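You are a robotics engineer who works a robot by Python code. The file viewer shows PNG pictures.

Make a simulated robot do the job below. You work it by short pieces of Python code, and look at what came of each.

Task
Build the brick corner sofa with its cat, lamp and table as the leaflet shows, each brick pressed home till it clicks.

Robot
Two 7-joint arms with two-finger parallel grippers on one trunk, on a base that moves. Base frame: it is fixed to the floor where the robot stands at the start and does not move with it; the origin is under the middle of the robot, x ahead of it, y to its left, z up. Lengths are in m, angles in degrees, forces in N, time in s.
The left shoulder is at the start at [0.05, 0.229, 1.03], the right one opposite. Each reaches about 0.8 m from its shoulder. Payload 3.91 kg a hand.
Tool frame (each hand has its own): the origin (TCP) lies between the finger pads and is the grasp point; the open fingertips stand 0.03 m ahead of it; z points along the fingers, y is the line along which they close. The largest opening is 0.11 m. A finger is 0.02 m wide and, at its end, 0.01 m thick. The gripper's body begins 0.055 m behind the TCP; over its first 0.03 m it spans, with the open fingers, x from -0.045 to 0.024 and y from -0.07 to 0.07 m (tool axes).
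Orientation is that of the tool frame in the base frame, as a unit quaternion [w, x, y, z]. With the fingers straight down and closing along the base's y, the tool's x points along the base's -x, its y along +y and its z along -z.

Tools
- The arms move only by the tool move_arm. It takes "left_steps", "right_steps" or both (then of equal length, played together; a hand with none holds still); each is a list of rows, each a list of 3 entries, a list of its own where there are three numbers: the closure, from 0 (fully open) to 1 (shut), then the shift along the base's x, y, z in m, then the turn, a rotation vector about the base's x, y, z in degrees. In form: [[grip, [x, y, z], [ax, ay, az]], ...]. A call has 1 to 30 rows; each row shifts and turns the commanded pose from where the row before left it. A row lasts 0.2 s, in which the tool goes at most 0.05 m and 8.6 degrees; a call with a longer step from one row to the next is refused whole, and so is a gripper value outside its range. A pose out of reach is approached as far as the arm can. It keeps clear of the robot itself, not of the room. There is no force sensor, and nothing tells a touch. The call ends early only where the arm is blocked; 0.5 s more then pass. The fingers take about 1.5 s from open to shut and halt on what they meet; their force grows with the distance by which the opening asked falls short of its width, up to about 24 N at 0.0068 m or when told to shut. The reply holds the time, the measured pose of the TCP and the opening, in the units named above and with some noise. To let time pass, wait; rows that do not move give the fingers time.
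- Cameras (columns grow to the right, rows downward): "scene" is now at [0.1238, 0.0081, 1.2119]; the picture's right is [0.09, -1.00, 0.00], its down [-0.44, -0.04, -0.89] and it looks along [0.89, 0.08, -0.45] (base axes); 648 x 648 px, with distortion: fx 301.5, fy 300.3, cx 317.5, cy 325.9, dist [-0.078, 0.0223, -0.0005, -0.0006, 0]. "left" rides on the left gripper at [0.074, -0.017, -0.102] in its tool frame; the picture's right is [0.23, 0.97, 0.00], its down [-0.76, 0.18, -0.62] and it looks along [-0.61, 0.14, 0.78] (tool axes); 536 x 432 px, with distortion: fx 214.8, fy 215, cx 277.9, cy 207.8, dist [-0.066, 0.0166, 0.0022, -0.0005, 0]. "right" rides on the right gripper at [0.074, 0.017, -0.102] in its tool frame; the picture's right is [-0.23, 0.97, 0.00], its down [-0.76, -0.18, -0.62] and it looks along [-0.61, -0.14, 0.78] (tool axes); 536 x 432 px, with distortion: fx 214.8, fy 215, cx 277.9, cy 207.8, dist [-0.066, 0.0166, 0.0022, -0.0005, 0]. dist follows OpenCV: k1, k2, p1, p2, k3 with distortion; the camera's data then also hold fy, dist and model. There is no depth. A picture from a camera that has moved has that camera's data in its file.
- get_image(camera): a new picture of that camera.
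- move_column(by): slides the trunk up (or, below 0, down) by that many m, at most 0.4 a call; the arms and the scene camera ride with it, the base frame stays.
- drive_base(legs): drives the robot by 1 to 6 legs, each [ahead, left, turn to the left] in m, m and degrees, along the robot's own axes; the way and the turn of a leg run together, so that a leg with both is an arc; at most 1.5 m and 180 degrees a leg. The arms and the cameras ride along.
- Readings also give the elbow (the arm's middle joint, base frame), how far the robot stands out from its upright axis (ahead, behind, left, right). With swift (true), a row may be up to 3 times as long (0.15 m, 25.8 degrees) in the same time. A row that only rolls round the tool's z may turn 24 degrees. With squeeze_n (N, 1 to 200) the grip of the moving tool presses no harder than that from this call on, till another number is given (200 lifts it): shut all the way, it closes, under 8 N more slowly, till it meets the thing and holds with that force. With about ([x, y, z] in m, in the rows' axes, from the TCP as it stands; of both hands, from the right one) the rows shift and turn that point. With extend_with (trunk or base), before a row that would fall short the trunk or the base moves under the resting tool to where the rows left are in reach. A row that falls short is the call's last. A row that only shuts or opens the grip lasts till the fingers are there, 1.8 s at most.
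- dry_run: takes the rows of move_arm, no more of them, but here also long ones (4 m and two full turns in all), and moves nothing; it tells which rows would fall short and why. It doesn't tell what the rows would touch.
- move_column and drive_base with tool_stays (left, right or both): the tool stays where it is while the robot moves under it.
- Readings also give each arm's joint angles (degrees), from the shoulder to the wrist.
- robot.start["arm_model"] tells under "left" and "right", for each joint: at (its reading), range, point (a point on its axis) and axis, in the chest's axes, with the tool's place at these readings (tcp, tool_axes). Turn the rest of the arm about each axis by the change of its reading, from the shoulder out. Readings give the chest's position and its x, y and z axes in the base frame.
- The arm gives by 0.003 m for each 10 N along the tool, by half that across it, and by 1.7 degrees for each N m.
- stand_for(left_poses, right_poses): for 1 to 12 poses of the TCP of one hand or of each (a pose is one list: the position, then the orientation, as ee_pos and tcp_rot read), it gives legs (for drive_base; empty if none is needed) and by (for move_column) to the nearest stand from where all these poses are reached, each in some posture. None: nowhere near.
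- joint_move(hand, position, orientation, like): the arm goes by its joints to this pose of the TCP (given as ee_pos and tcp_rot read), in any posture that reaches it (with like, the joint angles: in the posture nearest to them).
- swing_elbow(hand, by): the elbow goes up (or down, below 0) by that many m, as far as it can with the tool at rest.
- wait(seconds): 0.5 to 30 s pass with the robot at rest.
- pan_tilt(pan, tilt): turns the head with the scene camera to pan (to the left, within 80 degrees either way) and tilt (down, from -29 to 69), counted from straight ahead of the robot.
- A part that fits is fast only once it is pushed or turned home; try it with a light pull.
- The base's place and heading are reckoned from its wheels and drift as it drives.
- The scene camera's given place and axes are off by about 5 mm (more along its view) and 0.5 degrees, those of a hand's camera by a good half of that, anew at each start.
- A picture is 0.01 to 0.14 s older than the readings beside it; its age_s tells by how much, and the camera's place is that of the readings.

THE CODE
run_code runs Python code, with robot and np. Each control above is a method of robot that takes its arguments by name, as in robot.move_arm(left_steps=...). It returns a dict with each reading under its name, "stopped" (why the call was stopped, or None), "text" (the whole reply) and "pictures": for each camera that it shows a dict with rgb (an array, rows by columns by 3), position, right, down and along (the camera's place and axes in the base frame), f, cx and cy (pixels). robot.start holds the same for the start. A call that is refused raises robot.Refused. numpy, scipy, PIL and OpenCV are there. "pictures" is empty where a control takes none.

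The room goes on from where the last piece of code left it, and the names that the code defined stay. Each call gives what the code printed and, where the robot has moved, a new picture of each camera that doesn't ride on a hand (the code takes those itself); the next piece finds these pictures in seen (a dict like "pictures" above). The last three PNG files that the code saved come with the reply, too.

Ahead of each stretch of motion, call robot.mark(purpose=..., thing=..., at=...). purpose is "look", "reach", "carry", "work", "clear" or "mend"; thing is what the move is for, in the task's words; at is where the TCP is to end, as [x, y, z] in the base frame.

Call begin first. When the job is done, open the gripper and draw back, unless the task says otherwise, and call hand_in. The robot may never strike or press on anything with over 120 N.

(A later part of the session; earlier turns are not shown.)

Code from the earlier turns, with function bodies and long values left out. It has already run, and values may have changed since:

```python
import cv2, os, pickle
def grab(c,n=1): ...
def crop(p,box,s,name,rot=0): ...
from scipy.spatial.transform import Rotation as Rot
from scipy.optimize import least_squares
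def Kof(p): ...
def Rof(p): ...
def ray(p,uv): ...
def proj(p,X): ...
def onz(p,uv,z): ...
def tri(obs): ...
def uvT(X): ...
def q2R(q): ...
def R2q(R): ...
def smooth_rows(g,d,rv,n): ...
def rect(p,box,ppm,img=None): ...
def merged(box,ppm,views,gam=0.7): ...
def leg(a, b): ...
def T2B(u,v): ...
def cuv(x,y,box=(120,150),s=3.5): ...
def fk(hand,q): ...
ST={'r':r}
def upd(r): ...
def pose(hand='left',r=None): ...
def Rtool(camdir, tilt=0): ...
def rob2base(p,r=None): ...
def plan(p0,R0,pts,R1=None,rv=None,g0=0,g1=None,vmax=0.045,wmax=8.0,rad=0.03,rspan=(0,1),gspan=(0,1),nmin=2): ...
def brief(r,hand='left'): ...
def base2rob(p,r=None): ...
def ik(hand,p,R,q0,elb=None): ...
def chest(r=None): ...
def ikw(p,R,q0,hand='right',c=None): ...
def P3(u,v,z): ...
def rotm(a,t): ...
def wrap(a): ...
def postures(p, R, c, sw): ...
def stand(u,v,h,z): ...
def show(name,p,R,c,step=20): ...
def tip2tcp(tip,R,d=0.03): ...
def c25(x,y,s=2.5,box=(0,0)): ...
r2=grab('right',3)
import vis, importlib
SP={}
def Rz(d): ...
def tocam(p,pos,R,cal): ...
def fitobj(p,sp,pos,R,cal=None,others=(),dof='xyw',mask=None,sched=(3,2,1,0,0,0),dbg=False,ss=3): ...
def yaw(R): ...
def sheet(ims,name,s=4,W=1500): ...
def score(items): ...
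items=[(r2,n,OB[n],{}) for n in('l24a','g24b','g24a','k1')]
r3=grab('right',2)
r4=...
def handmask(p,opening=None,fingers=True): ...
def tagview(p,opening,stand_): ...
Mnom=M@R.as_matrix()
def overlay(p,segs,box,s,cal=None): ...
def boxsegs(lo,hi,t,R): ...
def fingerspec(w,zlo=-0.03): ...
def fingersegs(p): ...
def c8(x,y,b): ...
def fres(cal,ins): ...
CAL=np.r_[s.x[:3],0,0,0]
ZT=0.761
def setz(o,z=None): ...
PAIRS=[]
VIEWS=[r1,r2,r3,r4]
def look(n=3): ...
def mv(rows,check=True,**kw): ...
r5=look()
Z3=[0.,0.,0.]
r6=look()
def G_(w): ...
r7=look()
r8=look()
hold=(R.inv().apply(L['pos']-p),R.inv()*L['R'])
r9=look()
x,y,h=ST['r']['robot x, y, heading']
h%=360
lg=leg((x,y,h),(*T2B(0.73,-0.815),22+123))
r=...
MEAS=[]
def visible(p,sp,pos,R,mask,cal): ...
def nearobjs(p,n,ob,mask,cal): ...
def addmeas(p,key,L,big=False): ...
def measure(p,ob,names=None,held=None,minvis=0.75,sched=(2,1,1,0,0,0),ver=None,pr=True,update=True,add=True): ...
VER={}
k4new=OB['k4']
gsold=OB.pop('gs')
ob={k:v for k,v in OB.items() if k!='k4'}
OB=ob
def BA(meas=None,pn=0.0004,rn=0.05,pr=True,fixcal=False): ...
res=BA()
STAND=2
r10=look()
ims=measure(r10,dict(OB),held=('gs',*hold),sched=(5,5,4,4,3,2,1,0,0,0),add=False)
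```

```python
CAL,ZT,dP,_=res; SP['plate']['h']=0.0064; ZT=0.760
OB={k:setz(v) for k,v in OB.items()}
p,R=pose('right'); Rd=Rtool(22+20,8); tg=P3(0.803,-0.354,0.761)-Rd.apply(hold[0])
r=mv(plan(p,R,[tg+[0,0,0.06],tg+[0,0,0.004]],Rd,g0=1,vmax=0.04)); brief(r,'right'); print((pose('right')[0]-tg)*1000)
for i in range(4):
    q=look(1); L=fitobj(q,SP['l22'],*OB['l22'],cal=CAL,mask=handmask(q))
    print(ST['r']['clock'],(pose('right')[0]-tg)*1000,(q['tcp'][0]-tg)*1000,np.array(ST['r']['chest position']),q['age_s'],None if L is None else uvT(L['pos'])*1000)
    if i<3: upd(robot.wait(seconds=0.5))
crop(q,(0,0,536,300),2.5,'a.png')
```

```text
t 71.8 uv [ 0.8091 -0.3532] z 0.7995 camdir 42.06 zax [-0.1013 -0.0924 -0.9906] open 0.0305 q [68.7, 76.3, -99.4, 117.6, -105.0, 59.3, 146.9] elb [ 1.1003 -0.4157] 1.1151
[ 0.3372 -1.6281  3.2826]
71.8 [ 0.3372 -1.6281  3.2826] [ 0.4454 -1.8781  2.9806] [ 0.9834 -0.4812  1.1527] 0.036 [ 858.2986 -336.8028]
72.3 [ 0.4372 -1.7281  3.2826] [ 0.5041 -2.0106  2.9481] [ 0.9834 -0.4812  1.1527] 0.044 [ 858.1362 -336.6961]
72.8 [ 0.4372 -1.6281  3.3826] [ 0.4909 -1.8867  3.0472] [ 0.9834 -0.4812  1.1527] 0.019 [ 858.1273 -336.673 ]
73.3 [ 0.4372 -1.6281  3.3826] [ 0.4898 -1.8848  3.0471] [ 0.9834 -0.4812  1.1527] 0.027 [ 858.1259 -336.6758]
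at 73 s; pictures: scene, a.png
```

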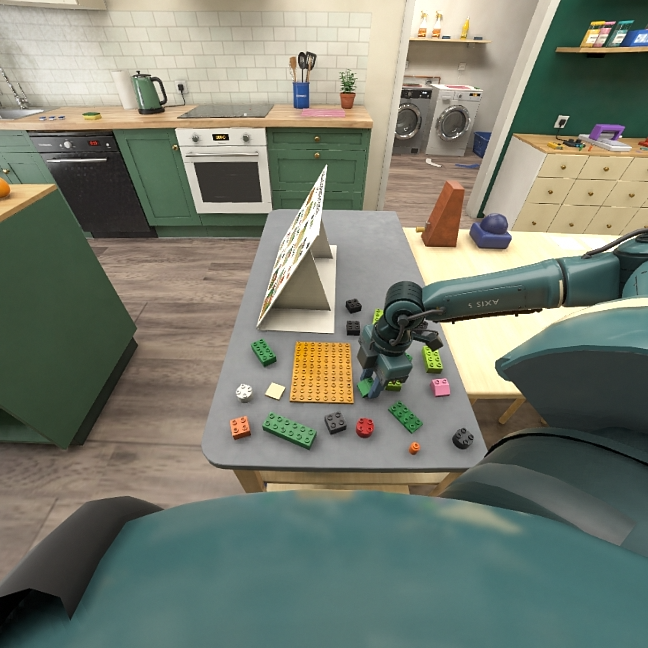

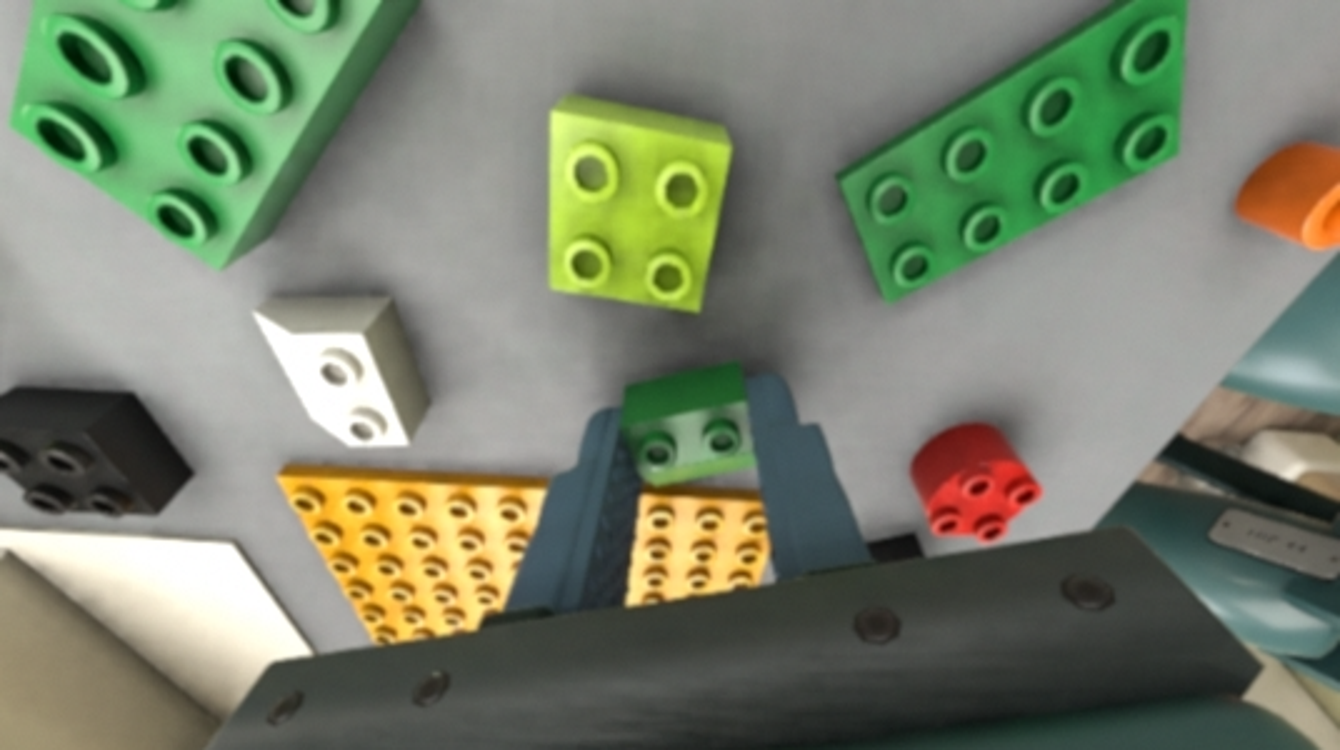

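```python
o,M=vis.cam(q); t,R=pose('right'); onom=R.inv().apply(o-t); Mnom=M@R.as_matrix(); print(onom,Mnom)
for p in VIEWS: tagview(p,p['opening'],p['stand'])
del VIEWS[-4:-1]; r11=q
for n,uv,a in(('gp',(1030,160),-50),):
    X=onz(r11,c25(*uv),ZT+0.0064); X[2]=ZT; OB[n]=(X+P3(0.004,0,0),Rz(22+a))
def now():
    # freshest hand pose (after settling), from the hand camera's place
    p=dict(robot.get_image(camera='right')['pictures']['right']); tagview(p,0,STAND); return p['tcp']
ims=measure(r11,OB,held=('gs',*hold),sched=(5,4,3,2,1,0,0,0),minvis=0.55)
sheet(ims,'a.png',1.6)
r=mv([[1,[0,0,-0.0032],Z3],[G_(0.046),Z3,Z3]],check=False)
p,R=now(); OB['gs']=(np.r_[(p+R.apply(hold[0]))[:2],ZT],Rz(yaw(R*hold[1])))
b,Rb=OB['l24b']; Rg=Rtool(yaw(Rb)); tg=b+[0,0,0.038]
robot.mark(purpose='reach',thing='lime 2x4 brick',at=list(tg))
r=mv(plan(p,R,[p+[0,0,0.06],tg+[0,0,0.06],tg+[0,0,0.03]],Rg,g0=G_(0.046),rspan=(0.2,0.9))); brief(r,'right')
v=look(); print((v['tcp'][0]-tg)*1000); ims=measure(v,OB); crop(v,(0,0,536,300),2.5,'b.png')
```

```text
[ 0.0737  0.0173 -0.1026] [[-0.2291  0.9734  0.0019]
 [-0.7606 -0.1778 -0.6244]
 [-0.6075 -0.1445  0.7811]]
  g24b  [ 0.8748 -0.2648] yaw  -44.41 d [-0.98 -0.66] -0.08 rms 11.6 vis 0.56
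  l22   [ 0.8581 -0.3367] yaw   -3.41 d [-1.57 -0.2 ] -0.28 rms 8.6 vis 1.00
  rr    [ 0.7932 -0.443 ] yaw   -6.20 d [-2.65 -0.15] 0.23 rms 7.4 vis 0.88
  ws    [ 0.8128 -0.2641] yaw -175.01 d [-0.66  0.59] -2.60 rms 6.8 vis 1.00
  k4    [ 0.7806 -0.1836] yaw    1.20 d [ 4.36 -2.33] -0.79 rms 6.4 vis 0.84
  gp    [ 0.8862 -0.418 ] yaw  -50.22 d [ 0.91 -2.92] -0.22 rms 17.1 vis 0.80
t 76.5 uv [ 0.8484 -0.1521] z 0.8277 camdir 100.23 zax [-0.001  -0.0044 -1.    ] open 0.0455 q [76.0, 61.8, -95.0, 71.8, -90.6, 71.5, 55.1] elb [ 1.0303 -0.3702] 1.112
[ 0.0766  0.3404 30.3041]
  k3    [ 0.783  -0.0986] yaw   23.92 d [1.38 0.46] -0.68 rms 5.5 vis 1.00
  l24b  [ 0.8478 -0.1509] yaw   78.28 d [-0.64  0.98] 0.00 rms 7.4 vis 1.00
at 76 s; pictures: scene, a.png, b.png
```

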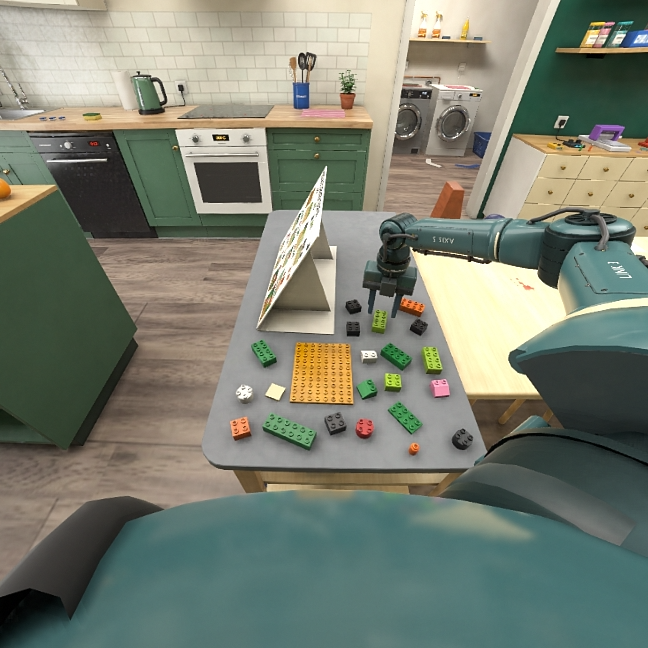

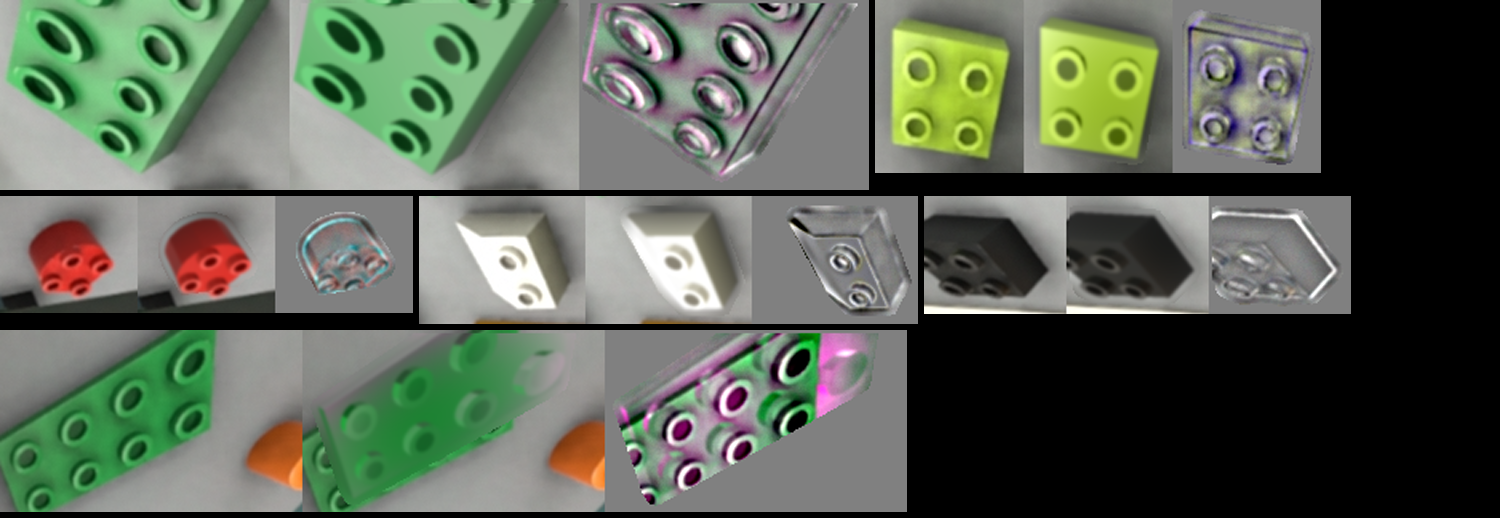

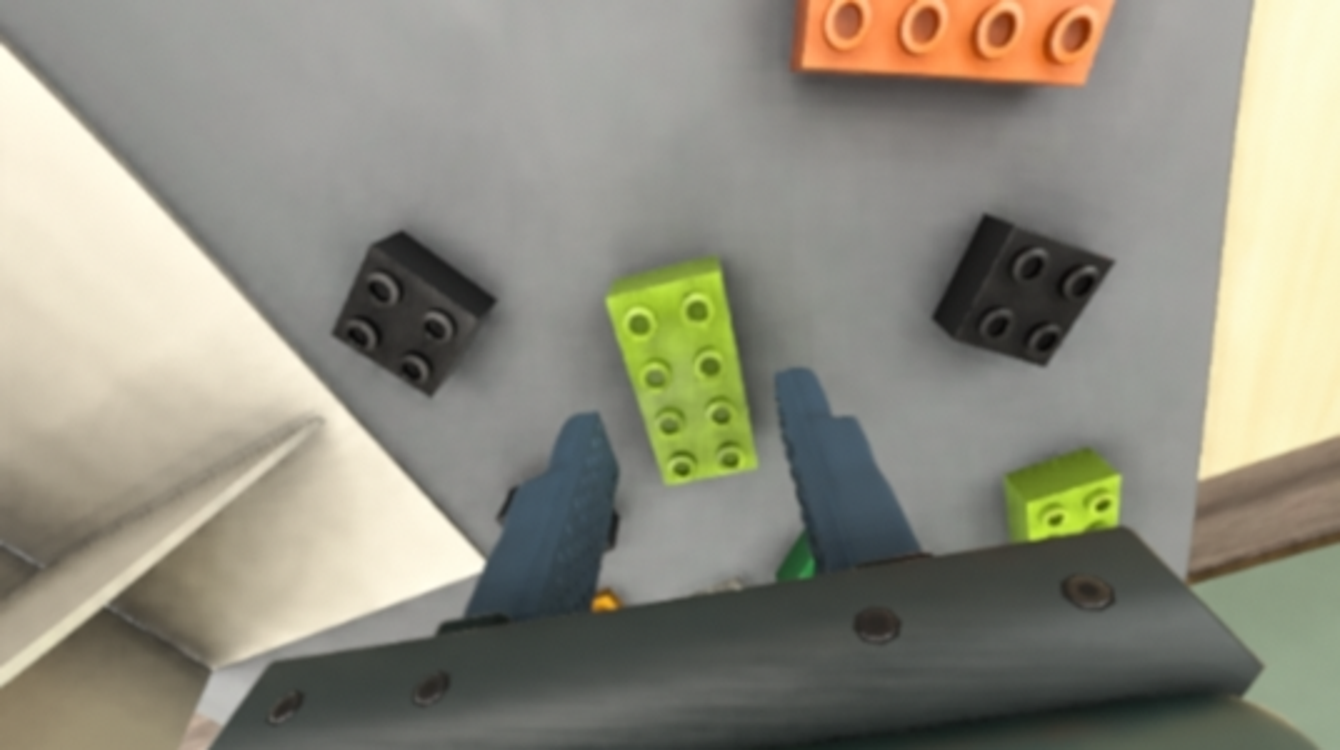

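```python
src=open('vis.py').read()
src=src.replace("NL=24","NL=32").replace("sig=1.15","sig=1.0").replace("lip=0.003,","lip=0.003,hd=0.0045,")
src=src.replace("""                lab=np.where(top,l0+(rr<hr*hr),l0+2+((ang+np.pi)/(2*np.pi)*8).astype(int)%8)
""","""                lab=np.where(top,l0,l0+2+((ang+np.pi)/(2*np.pi)*8).astype(int)%8)
                if hr>0:
                    te=(-B+np.sqrt(np.maximum(hr*hr*A-(ox*dy-oy*dx)**2,0)))/A; a2=np.arctan2(oy+te*dy,ox+te*dx)
                    lab=np.where(rr<hr*hr,np.where(o[2]+te*dz>z1-G['hd'],l0+10+((a2+np.pi)/(2*np.pi)*6).astype(int)%6,l0+1),lab)
""")
open('vis.py','w').write(src); importlib.reload(vis)
r12=v
MEAS=[m for m in MEAS if m['key'][0]!='gp']
OB['gp']=(P3(0.877,-0.413,ZT),Rz(22-48))
X=onz(r12,c25(1040,300),ZT+0.0192); X[2]=ZT; OB['k2']=(X,Rz(22-33))
measure(r12,OB,names=['k2'],sched=(4,4,3,2,1,0,0,0)); 
ims=measure(r11,OB,names=['gp'],sched=(5,4,4,3,2,1,0,0,0),minvis=0.5,add=False)
def fz(p,n,dof='xyzw',dbg=False): return fitobj(p,SP[n],*OB[n],cal=CAL,mask=handmask(p),dof=dof,sched=(1,0,0,0),dbg=dbg,others=nearobjs(p,n,{k:v for k,v in OB.items() if k!='gs'},handmask(p),CAL))
items=[(r11,'l22'),(r12,'l24b'),(r12,'k3'),(r12,'k2'),(r10,'g24b'),(r11,'ws')]
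def scan(k,vals,items,tgt=None):
    tgt=vis.G if tgt is None else tgt; s=[]
    for v in vals: tgt[k]=v; s.append([fz(p,n)['rms'] for p,n in items])
    s=np.array(s); m=np.log(s).mean(1); tgt[k]=vals[int(np.argmin(m))]; print(k,dict(zip(vals,np.exp(m).round(2))),'per item',[vals[i] for i in s.argmin(0)])
scan('lip',(0.0015,0.0025,0.0035,0.0045,0.006),[(r11,'ws'),(r10,'ws')])
scan('hd',(0.002,0.003,0.0045,0.007),items)
scan('hr',(0.0026,0.003,0.0033),items)
scan('sr',(0.0044,0.0047,0.005),items)
scan('sh',(0.0036,0.0041,0.0046,0.005),items)
scan('H',(0.0182,0.0187,0.0192,0.0197),items)
scan('sig',(0.85,1.0,1.15),items)
scan('h',(0.0045,0.0055,0.0064,0.0075,0.0096),[(r11,'gp')],SP['gp'])
for g in (1,1.5,2.2):
    vis.G['gam']=g; print(g,[round(fz(p,n)['pos'][2]*1000,1) for p,n in items])
vis.G['gam']=1
sheet([fz(p,n,dbg=True)['img'] for p,n in items+[(r11,'gp')]],'a.png',2.5)
```

```text
Traceback (most recent call last):
  File "code41", line 10, in <module>
    open('vis.py','w').write(src); importlib.reload(vis)
                                   ~~~~~~~~~~~~~~~~^^^^^
ImportError: module vis not in sys.modules
at 76 s; pictures: none, as the robot has not moved
```

```python
import types
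def loadvis():
    global vis
    G=dict(vis.G); m=types.ModuleType('vis'); exec(open('vis.py').read(),m.__dict__); m.G.update(G); vis=m
loadvis(); print(vis.G,vis.NL)
r12=v
MEAS=[m for m in MEAS if m['key'][0]!='gp']
OB['gp']=(P3(0.877,-0.413,ZT),Rz(22-48))
X=onz(r12,c25(1040,300),ZT+0.0192); X[2]=ZT; OB['k2']=(X,Rz(22-33))
measure(r12,OB,names=['k2'],sched=(4,4,3,2,1,0,0,0)); 
ims=measure(r11,OB,names=['gp'],sched=(5,4,4,3,2,1,0,0,0),minvis=0.5,add=False)
def fz(p,n,dof='xyzw',dbg=False): return fitobj(p,SP[n],*OB[n],cal=CAL,mask=handmask(p),dof=dof,sched=(1,0,0,0),dbg=dbg,others=nearobjs(p,n,{k:v for k,v in OB.items() if k!='gs'},handmask(p),CAL))
items=[(r11,'l22'),(r12,'l24b'),(r12,'k3'),(r12,'k2'),(r10,'g24b'),(r11,'ws')]
def scan(k,vals,items,tgt=None):
    tgt=vis.G if tgt is None else tgt; s=[]
    for v in vals: tgt[k]=v; s.append([fz(p,n)['rms'] for p,n in items])
    s=np.array(s); m=np.log(s).mean(1); tgt[k]=vals[int(np.argmin(m))]; print(k,dict(zip(vals,np.exp(m).round(2).tolist())),'per item',[vals[i] for i in s.argmin(0)])
scan('lip',(0.0015,0.0025,0.0035,0.0045,0.006),[(r11,'ws'),(r10,'ws')])
scan('hd',(0.002,0.003,0.0045,0.007),items)
scan('hr',(0.0026,0.003,0.0033),items)
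scan('sr',(0.0044,0.0047,0.005),items)
scan('sh',(0.0036,0.0041,0.0046,0.005),items)
scan('H',(0.0182,0.0187,0.0192,0.0197),items)
scan('sig',(0.85,1.0,1.15),items)
scan('h',(0.0045,0.0055,0.0064,0.0075,0.0096),[(r11,'gp')],SP['gp'])
for g in (1,1.5,2.2):
    vis.G['gam']=g; print(g,[round(float(fz(p,n)['pos'][2]*1000),1) for p,n in items])
vis.G['gam']=1
sheet([fz(p,n,dbg=True)['img'] for p,n in items+[(r11,'gp')]],'a.png',2.5)
```

```text
{'pitch': 0.016, 'gap': 0.0002, 'H': 0.0192, 'sr': 0.0047, 'sh': 0.0045, 'hr': 0.0028, 'lip': 0.003, 'hd': 0.0045, 'sig': 1.0, 'gam': 1.0} 32
  k2    [ 0.9457 -0.165 ] yaw  -38.83 d [-4.2 -3.4] -5.83 rms 4.7 vis 1.00
  gp    [ 0.8746 -0.4121] yaw  -51.28 d [-2.4   0.88] -3.28 rms 6.1 vis 0.92
lip {0.0015: 6.45, 0.0025: 6.06, 0.0035: 5.65, 0.0045: 5.27, 0.006: 4.68} per item [0.006, 0.006]
hd {0.002: 5.65, 0.003: 5.62, 0.0045: 5.64, 0.007: 5.75} per item [0.003, 0.003, 0.003, 0.003, 0.0045, 0.0045]
hr {0.0026: 5.69, 0.003: 5.65, 0.0033: 5.88} per item [0.003, 0.003, 0.003, 0.003, 0.0026, 0.0026]
sr {0.0044: 5.88, 0.0047: 5.65, 0.005: 5.68} per item [0.0047, 0.005, 0.005, 0.005, 0.005, 0.0044]
sh {0.0036: 5.43, 0.0041: 5.5, 0.0046: 5.7, 0.005: 5.92} per item [0.0036, 0.0036, 0.0036, 0.0041, 0.0036, 0.0036]
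H {0.0182: 5.3, 0.0187: 5.32, 0.0192: 5.43, 0.0197: 5.59} per item [0.0197, 0.0182, 0.0192, 0.0187, 0.0182, 0.0182]
sig {0.85: 5.2, 1.0: 5.3, 1.15: 5.53} per item [1.15, 1.0, 0.85, 0.85, 1.0, 0.85]
h {0.0045: 8.85, 0.0055: 6.3, 0.0064: 6.25, 0.0075: 6.45, 0.0096: 11.27} per item [0.0064]
1 [760.0, 762.0, 758.6, 759.4, 761.6, 761.0]
1.5 [760.0, 762.1, 759.3, 760.0, 762.1, 760.7]
2.2 [760.2, 762.1, 760.1, 760.8, 762.7, 760.3]
at 76 s; pictures: a.png
```

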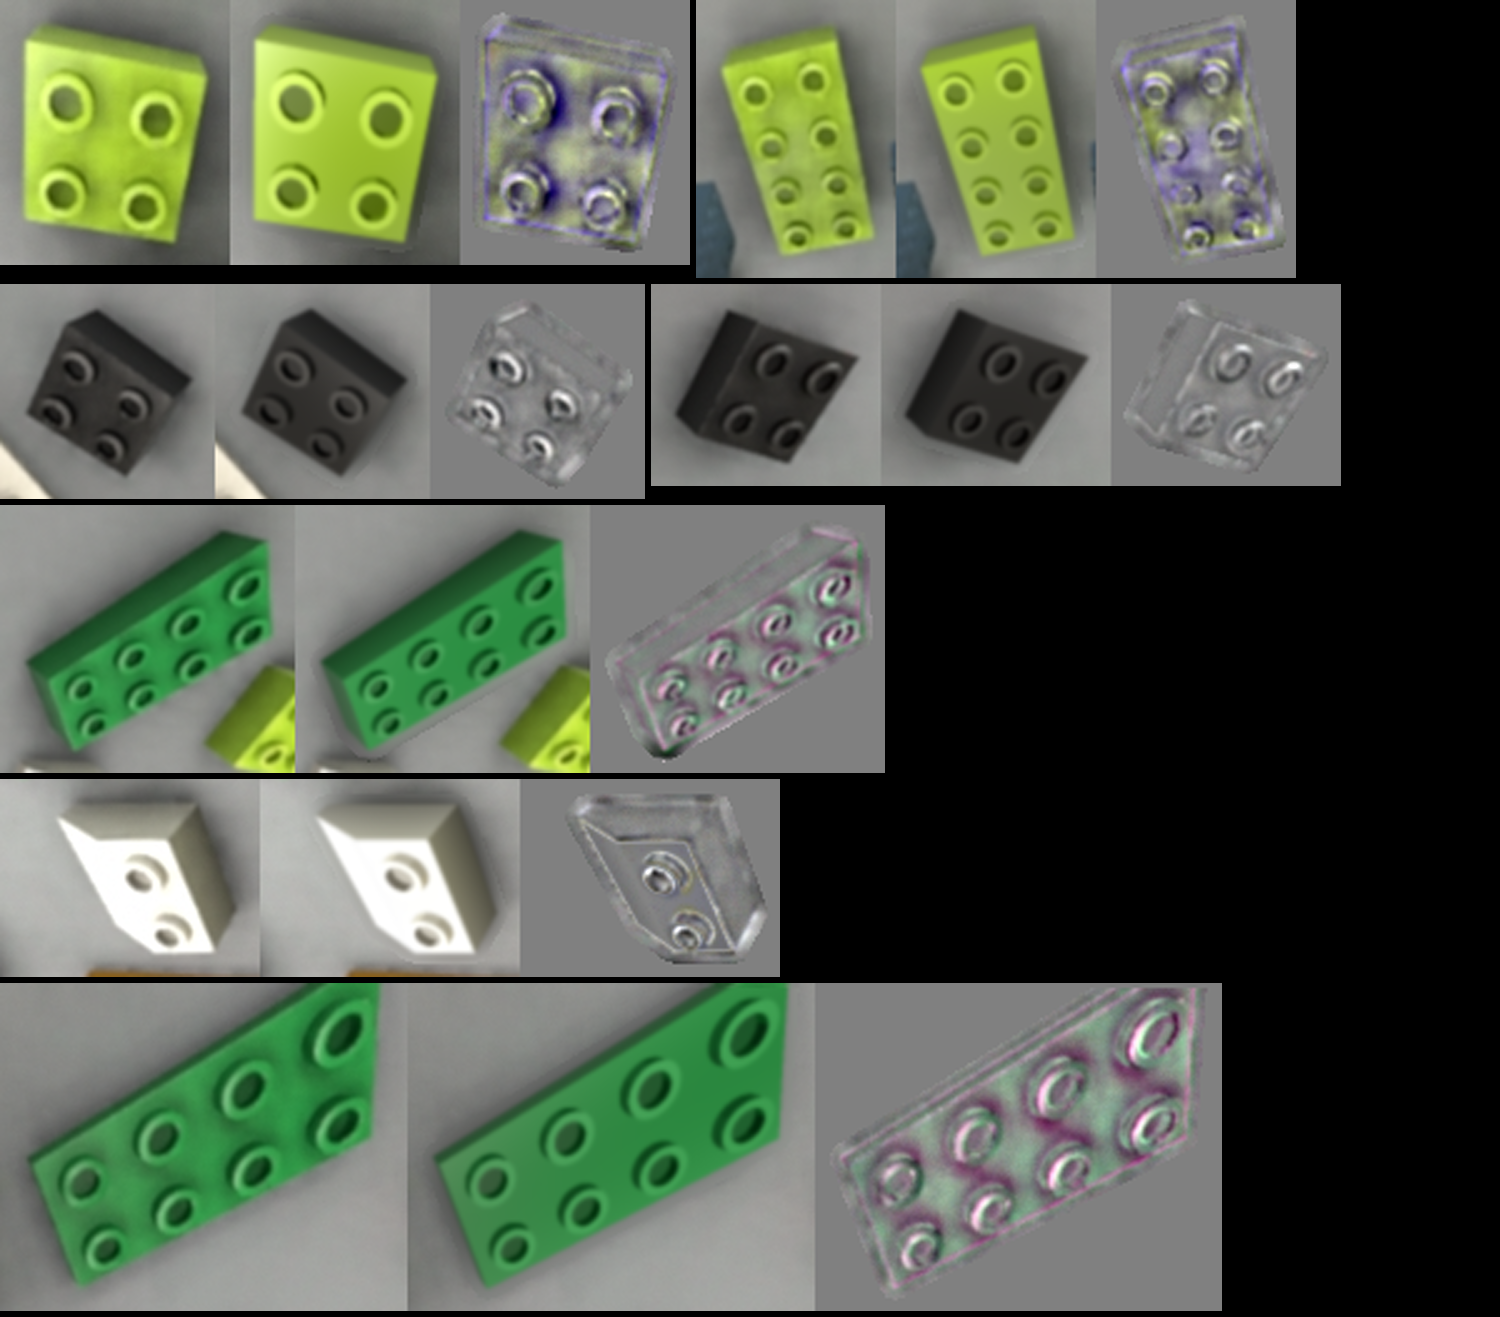

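```python
vis.G.update(H=0.0192,sr=0.0048,hr=0.0029,hd=0.003,sig=0.95,gam=2.2)
scan('sig',(0.75,0.85,0.95,1.05),items)
scan('lip',(0.005,0.006,0.0064,0.007,0.008),[(r11,'ws'),(r10,'ws')])
scan('gap',(0.0,0.0003,0.0006,0.0009,0.0012),items)
scan('sh',(0.0028,0.0032,0.0036,0.004),items)
scan('H',(0.0182,0.0187,0.0192,0.0197),items)
scan('sr',(0.0044,0.0046,0.0048,0.005),items)
scan('hd',(0.002,0.003,0.004),items)
scan('h',(0.003,0.004,0.005,0.0064),[(r10,'plate')],SP['plate'])
print([round(float(fz(p,n)['pos'][2]*1000),1) for p,n in items])
L=fz(r11,'plate',dbg=True); L2=fz(r10,'plate',dbg=True); sheet([L['img'],L2['img']],'a.png',2.2)
crop(r11,(105,175,235,255),10,'b.png')
```

```text
sig {0.75: 4.37, 0.85: 4.37, 0.95: 4.42, 1.05: 4.51} per item [0.95, 0.95, 0.75, 0.75, 1.05, 0.75]
lip {0.005: 5.94, 0.006: 5.0, 0.0064: 4.73, 0.007: 4.42, 0.008: 5.34} per item [0.007, 0.007]
gap {0.0: 4.31, 0.0003: 4.23, 0.0006: 4.23, 0.0009: 4.3, 0.0012: 4.44} per item [0.0006, 0.0006, 0.0006, 0.0009, 0.0006, 0.0]
sh {0.0028: 4.48, 0.0032: 4.33, 0.0036: 4.23, 0.004: 4.21} per item [0.004, 0.004, 0.0036, 0.0036, 0.004, 0.0036]
H {0.0182: 4.29, 0.0187: 4.2, 0.0192: 4.21, 0.0197: 4.33} per item [0.0197, 0.0197, 0.0197, 0.0192, 0.0182, 0.0187]
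sr {0.0044: 4.45, 0.0046: 4.27, 0.0048: 4.2, 0.005: 4.23} per item [0.0048, 0.0048, 0.0048, 0.005, 0.005, 0.0048]
hd {0.002: 4.21, 0.003: 4.2, 0.004: 4.22} per item [0.002, 0.003, 0.002, 0.002, 0.002, 0.003]
h {0.003: 13.37, 0.004: 12.6, 0.005: 6.42, 0.0064: 6.09} per item [0.0064]
[759.5, 761.6, 759.5, 760.3, 762.1, 759.1]
at 76 s; pictures: a.png, b.png
```

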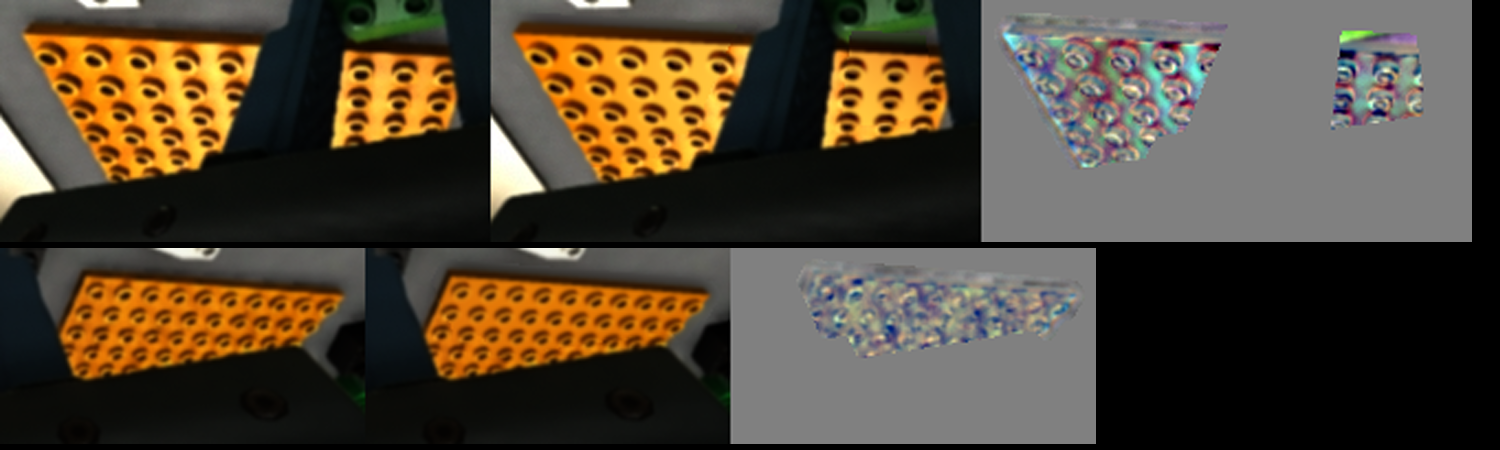

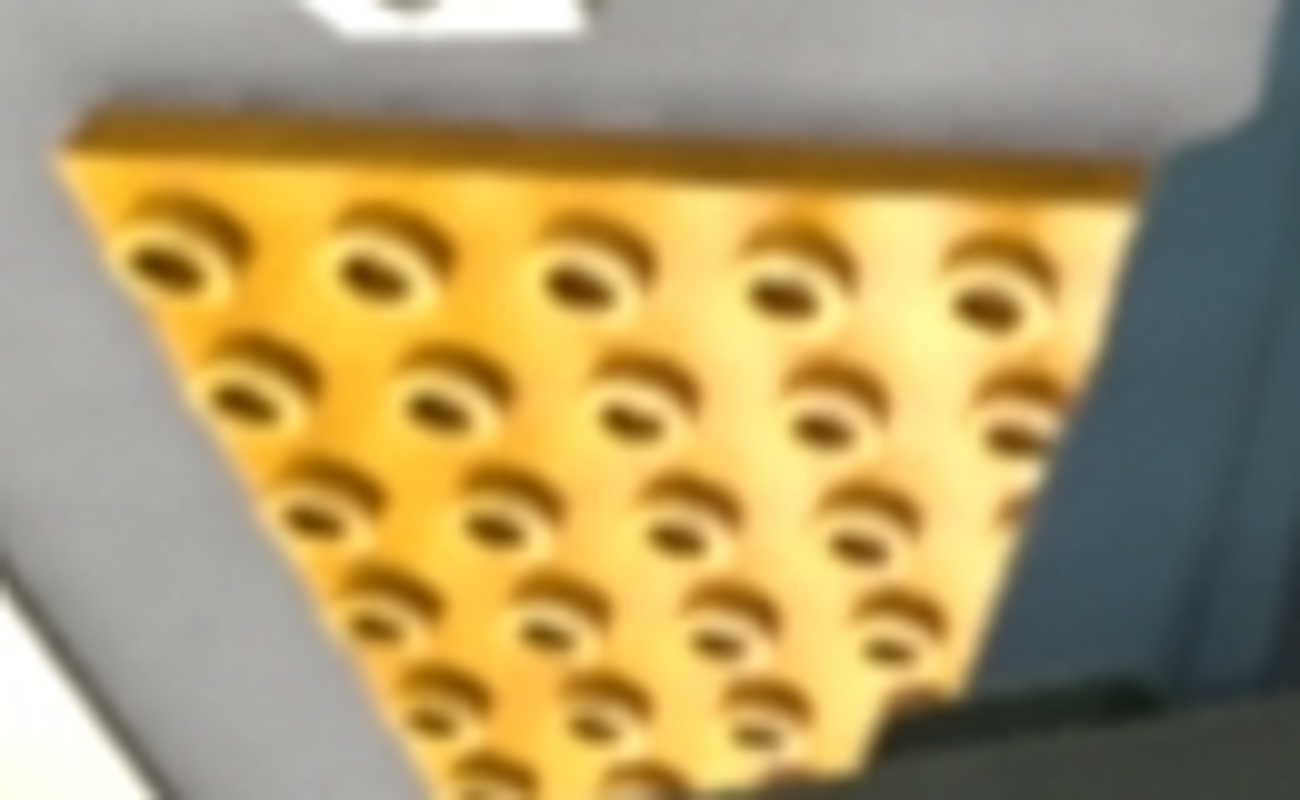

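```python
vis.G.update(H=0.0192,gap=0.0005,sh=0.0038,sr=0.0048,hr=0.0029,hd=0.003,lip=0.0068,sig=0.9,gam=2.0); SP['plate']['h']=0.0064; SP['gp']['h']=0.0064
src=open('vis.py').read()
src=src.replace("out['img']=np.clip(np.hstack([I,M,E]),0,255).astype(np.uint8)","dg=lambda a:255*(np.clip(a,0,255)/255)**(1/G['gam']); out['img']=np.clip(np.hstack([dg(I),dg(M),E]),0,255).astype(np.uint8)")
open('vis.py','w').write(src); loadvis()
def BA(meas=None,pn=0.0003,rn=0.03,pr=True,prv=True,sscale=1.0):
    meas=meas or MEAS
    keys=list(dict.fromkeys(m['key'] for m in meas)); views=list({id(m['p']):m['p'] for m in meas}.values()); vi={id(p):i for i,p in enumerate(views)}
    x0=list(CAL*[1e3,1e3,1e3,57.3,57.3,57.3])+[ZT*1e3,0.,0.]
    for k in keys:
        m=[m for m in meas if m['key']==k][0]; o,M=vis.cam(m['p'],CAL); P=o+M.T@m['tc']; x0+=[P[0]*1e3,P[1]*1e3,yaw(Rot.from_matrix(M.T@m['Rc']))]
    nk=9+3*len(keys); x0=np.r_[x0,np.zeros(6*len(views))]; sc=np.array([1e-3]*3+[1/57.3]*3)
    base=[vis.cam(p) for p in views]; KI=np.array([keys.index(m['key']) for m in meas]); VI=np.array([vi[id(m['p'])] for m in meas])
    O0=np.array([b[0] for b in base]); M0=np.array([b[1] for b in base]); RC=np.array([m['Rc'] for m in meas]); TC=np.array([m['tc'] for m in meas]); D0=np.array([m['d0'] for m in meas]); WW=np.array([m['W'] for m in meas])
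    isP=np.array([k[0]=='plate' for k in keys])
    def f(x,split=False):
        cal=x[:6]*sc; V_=x[nk:].reshape(-1,6)*sc; K_=x[9:nk].reshape(-1,3)
        O=O0+np.einsum('vji,j->vi',M0,cal[:3])+V_[:,:3]; M=Rot.from_rotvec(cal[3:]).as_matrix().T@M0@Rot.from_rotvec(V_[:,3:]).as_matrix()
        P=np.c_[K_[:,:2]*1e-3,(x[6]+isP*x[7])*1e-3]; Rk_=Rot.from_euler('z',K_[:,2:3],degrees=True).as_matrix()
        dt=np.einsum('mij,mj->mi',M[VI],P[KI]-O[VI])/(1+x[8]/100)-TC; dw=Rot.from_matrix(M[VI]@Rk_[KI]@RC.transpose(0,2,1)).as_rotvec()
        e=np.einsum('mij,mj->mi',WW,np.c_[dt,dw]-D0)
        if split: return e,V_
        return np.r_[e.ravel(),(V_/([pn]*3+[np.radians(rn)]*3)).ravel(),x[:3]/4,x[3:6]/0.35,x[7]/1.5,x[8]/sscale,fres(cal,0.0016)/1.5]
    s=least_squares(f,x0,loss='soft_l1',f_scale=2); x=s.x; sd=np.sqrt(np.diag(np.linalg.inv(s.jac.T@s.jac))); e,V_=f(x,True)
    if pr:
        print('cal',x[:9].round(2),'\nsd',sd[:9].round(2),'tool',(Mnom.T@x[:3]).round(2),'chi',np.sqrt((e**2).mean()).round(2))
        if prv:
            for p,v in zip(views,V_): print('   view',[id(a) for a in VIEWS].index(id(p))+1,(v/sc).round(2))
    return x[:6]*sc,x[6]*1e-3,x[7]*1e-3,{k:(np.r_[x[9+3*i:11+3*i]*1e-3,x[6]*1e-3],Rz(x[11+3*i])) for i,k in enumerate(keys)}
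def remeasure():
    global MEAS
    old=MEAS; MEAS=[]
    for p in {id(m['p']):m['p'] for m in old}.values():
        ms=[m for m in old if m['p'] is p]; o,M=vis.cam(p,CAL); ob={}
        for m in ms:
            X=o+M.T@m['tc']; X=o+(X-o)*(ZT-o[2])/(X[2]-o[2]); ob[m['key'][0]]=(X,Rz(yaw(Rot.from_matrix(M.T@m['Rc']))))
        mask=handmask(p)
        for m in ms:
            n=m['key'][0]; L=fitobj(p,SP[n],*ob[n],cal=CAL,others=nearobjs(p,n,ob,mask,CAL),mask=mask,dof='xyzw' if n=='plate' else 'xyw',sched=(1,0,0,0),ss=2 if n=='plate' else 3)
            addmeas(p,m['key'],L,n=='plate')
measure(r10,dict(OB),names=['g24b','l22','k1','ws','plate','l24b'],held=('gs',*hold),pr=False,sched=(2,1,0))
remeasure(); res=BA()
```

```text
cal [  1.06   2.39   4.74  -0.16   0.05  -0.03 760.13   0.34  -0.07] 
sd [0.3  0.32 0.53 0.06 0.07 0.05 0.58 0.36 0.17] tool [-4.94 -0.08  2.21] chi 0.52
   view 2 [ 0.15  0.07 -0.17 -0.    0.02 -0.01]
   view 3 [ 0.12 -0.21  0.55  0.01  0.02  0.  ]
   view 6 [ 0.07 -0.18 -0.    0.    0.   -0.  ]
   view 4 [-0.58 -0.08  0.12  0.   -0.02 -0.01]
   view 5 [ 0.45  0.13 -0.03 -0.    0.01  0.  ]
   view 7 [ 0.2   0.05 -0.05 -0.01  0.   -0.01]
   view 8 [ 0.07  0.14 -0.22 -0.    0.    0.01]
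   view 9 [-1.27  0.08  0.1   0.01 -0.01  0.02]
   view 11 [ 0.05 -0.    0.43 -0.   -0.01 -0.01]
   view 12 [ 0.04  0.19 -0.06 -0.01  0.    0.  ]
   view 10 [-0.09 -0.19 -0.74 -0.01  0.    0.01]
at 76 s; pictures: none, as the robot has not moved
```

```python
CAL,ZT,dP,sol=res; ZT=0.7602
for k,val in sol.items():
    if k[1]==2: OB[k[0]]=val
OB={k:setz(v) for k,v in OB.items()}
def settle():
    last=None
    for i in range(12):
        p=robot.get_image(camera='right')['pictures']['right']; cur=np.r_[p['position'],np.array(p['along'])*0.2,np.array(p['right'])*0.2]
        if last is not None and np.abs(cur-last).max()<0.00006: break
        last=cur
    return p
def look(n=2):
    settle(); p=grab('right',n); tagview(p,ST['r']['right_opening'],STAND); VIEWS.append(p); return p
def now(): return tagview(dict(settle()),0,STAND)['tcp']
def Rmodel(): return OB['plate'][1]*Rz(180)
def spot(cx,cy,z): return OB['plate'][0]+Rmodel().apply([(cx-5)*.016,(cy-4)*.016,0.0064+z])
def close_on(n,v):
    t,R=v['tcp']; b,Rb=OB[n]; ob=R.inv().apply(b-t); print('in tool before closing',(ob*1000).round(2),'yaw off',round((yaw(Rb)-yaw(R)+45)%90-45,2))
    r=mv([[1,Z3,Z3]],check=False); print('opening',r['right_opening'])
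    t,R=now(); ob=R.inv().apply(b-t); ob[1]=0
    dy=0 if SP[n]['kind']=='round' else (yaw(Rb)-yaw(R)+45)%90-45
    ST['held']=(n,ob,R.inv()*Rz(yaw(Rb)-dy)); OB.pop(n)
def toolfor(pos,Rb):
    n,ob,Ro=ST['held']; R=Rb*Ro.inv(); return pos-R.apply(ob),R
def fitheld(v,dof='xyw',sched=(2,1,0,0,0)):
    n,ob,Ro=ST['held']; t,R=v['tcp']; mask=handmask(v,fingers=True); o2=dict(OB); o2[n]=(t+R.apply(ob),R*Ro)
    L=fitobj(v,SP[n],*o2[n],cal=CAL,others=nearobjs(v,n,o2,mask,CAL),mask=mask,dof=dof,sched=sched,dbg=True)
    ob2=R.inv().apply(L['pos']-t); print('held',n,(ob2*1000).round(2),'change',((ob2-ob)*1000).round(2),'rot',(L['R']*(R*Ro).inv()).as_rotvec(degrees=True).round(2),'rms',round(L['rms'],1),'sd',(L['sd']*[1000 if c in 'xyz' else 57.3 for c in dof]).round(2))
    return (n,ob2,R.inv()*L['R']),L
def handmask(p,opening=None,fingers=True):
    H,W=p['rgb'].shape[:2]; m=np.ones((H,W),np.uint8)
    cv2.fillPoly(m,[np.array([(76,300),(106,262),(452,208),(508,264),(536,272),(536,432),(0,432),(0,320)],np.int32)],0)
    if fingers:
        t,R=p['tcp']; o,M=vis.cam(p,CAL); w=p['opening']/2+0.0012
        for s in(-1,1):
            for lo,hi in(([-.0103,w,0.0],[.0108,w+.0115,.0308]),([-.011,w,-.06],[.011,w+.0175,.011]),([-.012,w,-.07],[.012,w+.02,-.045])):
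                X=vis.corners(lo,hi)*[1,s,1]; uv=vis.projc(p,(R.apply(X)+t-o)@M.T)
                cv2.fillConvexPoly(m,cv2.convexHull(np.round(uv).astype(np.int32)),0)
    return cv2.erode(m,np.ones((3,3),np.uint8))>0
measure(r12,OB,names=['l24b'],add=False)
b,Rb=OB['l24b']; Rg=Rtool(yaw(Rb)); tg=b+[0,0,0.0375]
p,R=now(); r=mv(plan(p,R,[tg],Rg,g0=G_(0.046),vmax=0.025))
v=look(); print((v['tcp'][0]-tg)*1000); measure(v,OB,names=['l24b'])
close_on('l24b',v)
TGT=(4,5,0,90)
def tgtpose(T,dz=0): return toolfor(spot(T[0],T[1],T[2]+dz),Rmodel()*Rz(T[3]))
TGT=(4,5,0,180); tg,Rt=tgtpose(TGT); print(yaw(Rt)-22)
robot.mark(purpose='carry',thing='lime 2x4 brick',at=list(tg))
p,R=now(); r=mv(plan(p,R,[p+[0,0,0.05],tg+[0,0,0.045],tg+[0,0,0.009]],Rt,g0=1,rspan=(0.2,0.85),vmax=0.04)); brief(r,'right')
v=look(); print((v['tcp'][0]-tg)*1000)
ims=measure(v,OB,held=ST['held']); h1,L=fitheld(v); h2,L2=fitheld(v,'xyzabw'); sheet([L['img']]+ims[:],'a.png',1.6)
crop(v,(0,0,536,300),2.5,'b.png')
```

```text
l24b  [ 0.8479 -0.1509] yaw   78.21 d [-0.13 -0.15] 0.10 rms 6.9 vis 1.00
[-0.5526  0.0696 -1.5328]
  l24b  [ 0.8474 -0.1501] yaw   78.07 d [-0.44  0.8 ] -0.14 rms 8.0 vis 1.00
in tool before closing [ 0.33 -0.01 35.97] yaw off -0.19
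opening 0.0305
90.81552275698964
t 80.2 uv [ 0.7242 -0.2935] z 0.8124 camdir 112.43 zax [ 0.0033 -0.0022 -1.    ] open 0.0305 q [75.9, 55.5, -99.7, 100.2, -102.1, 70.8, 80.3] elb [ 0.9979 -0.3579] 1.1057
[0.7682 1.9594 8.7529]
  l22   [ 0.859  -0.3344] yaw   -3.42 d [1.23 2.74] 0.04 rms 4.7 vis 1.00
  g24a  [ 0.576  -0.2701] yaw  -53.34 d [2.41 1.87] -0.06 rms 6.9 vis 1.00
  ws    [ 0.8134 -0.262 ] yaw -174.95 d [0.97 1.86] 0.20 rms 4.2 vis 1.00
  plate [ 0.7106 -0.3082] yaw   90.96 d [1.71 1.51] 0.14 rms 14.5 vis 0.60
held l24b [ 0.49  0.14 36.04] change [0.02 0.14 0.  ] rot [0.   0.   0.08] rms 11.4 sd [0.07 0.06 0.14]
held l24b [ 0.66  0.44 36.1 ] change [0.19 0.44 0.06] rot [ 0.79 -0.62  0.05] rms 11.5 sd [0.18 0.31 0.38 0.38 0.51 0.16]
at 80 s; pictures: scene, a.png, b.png
```

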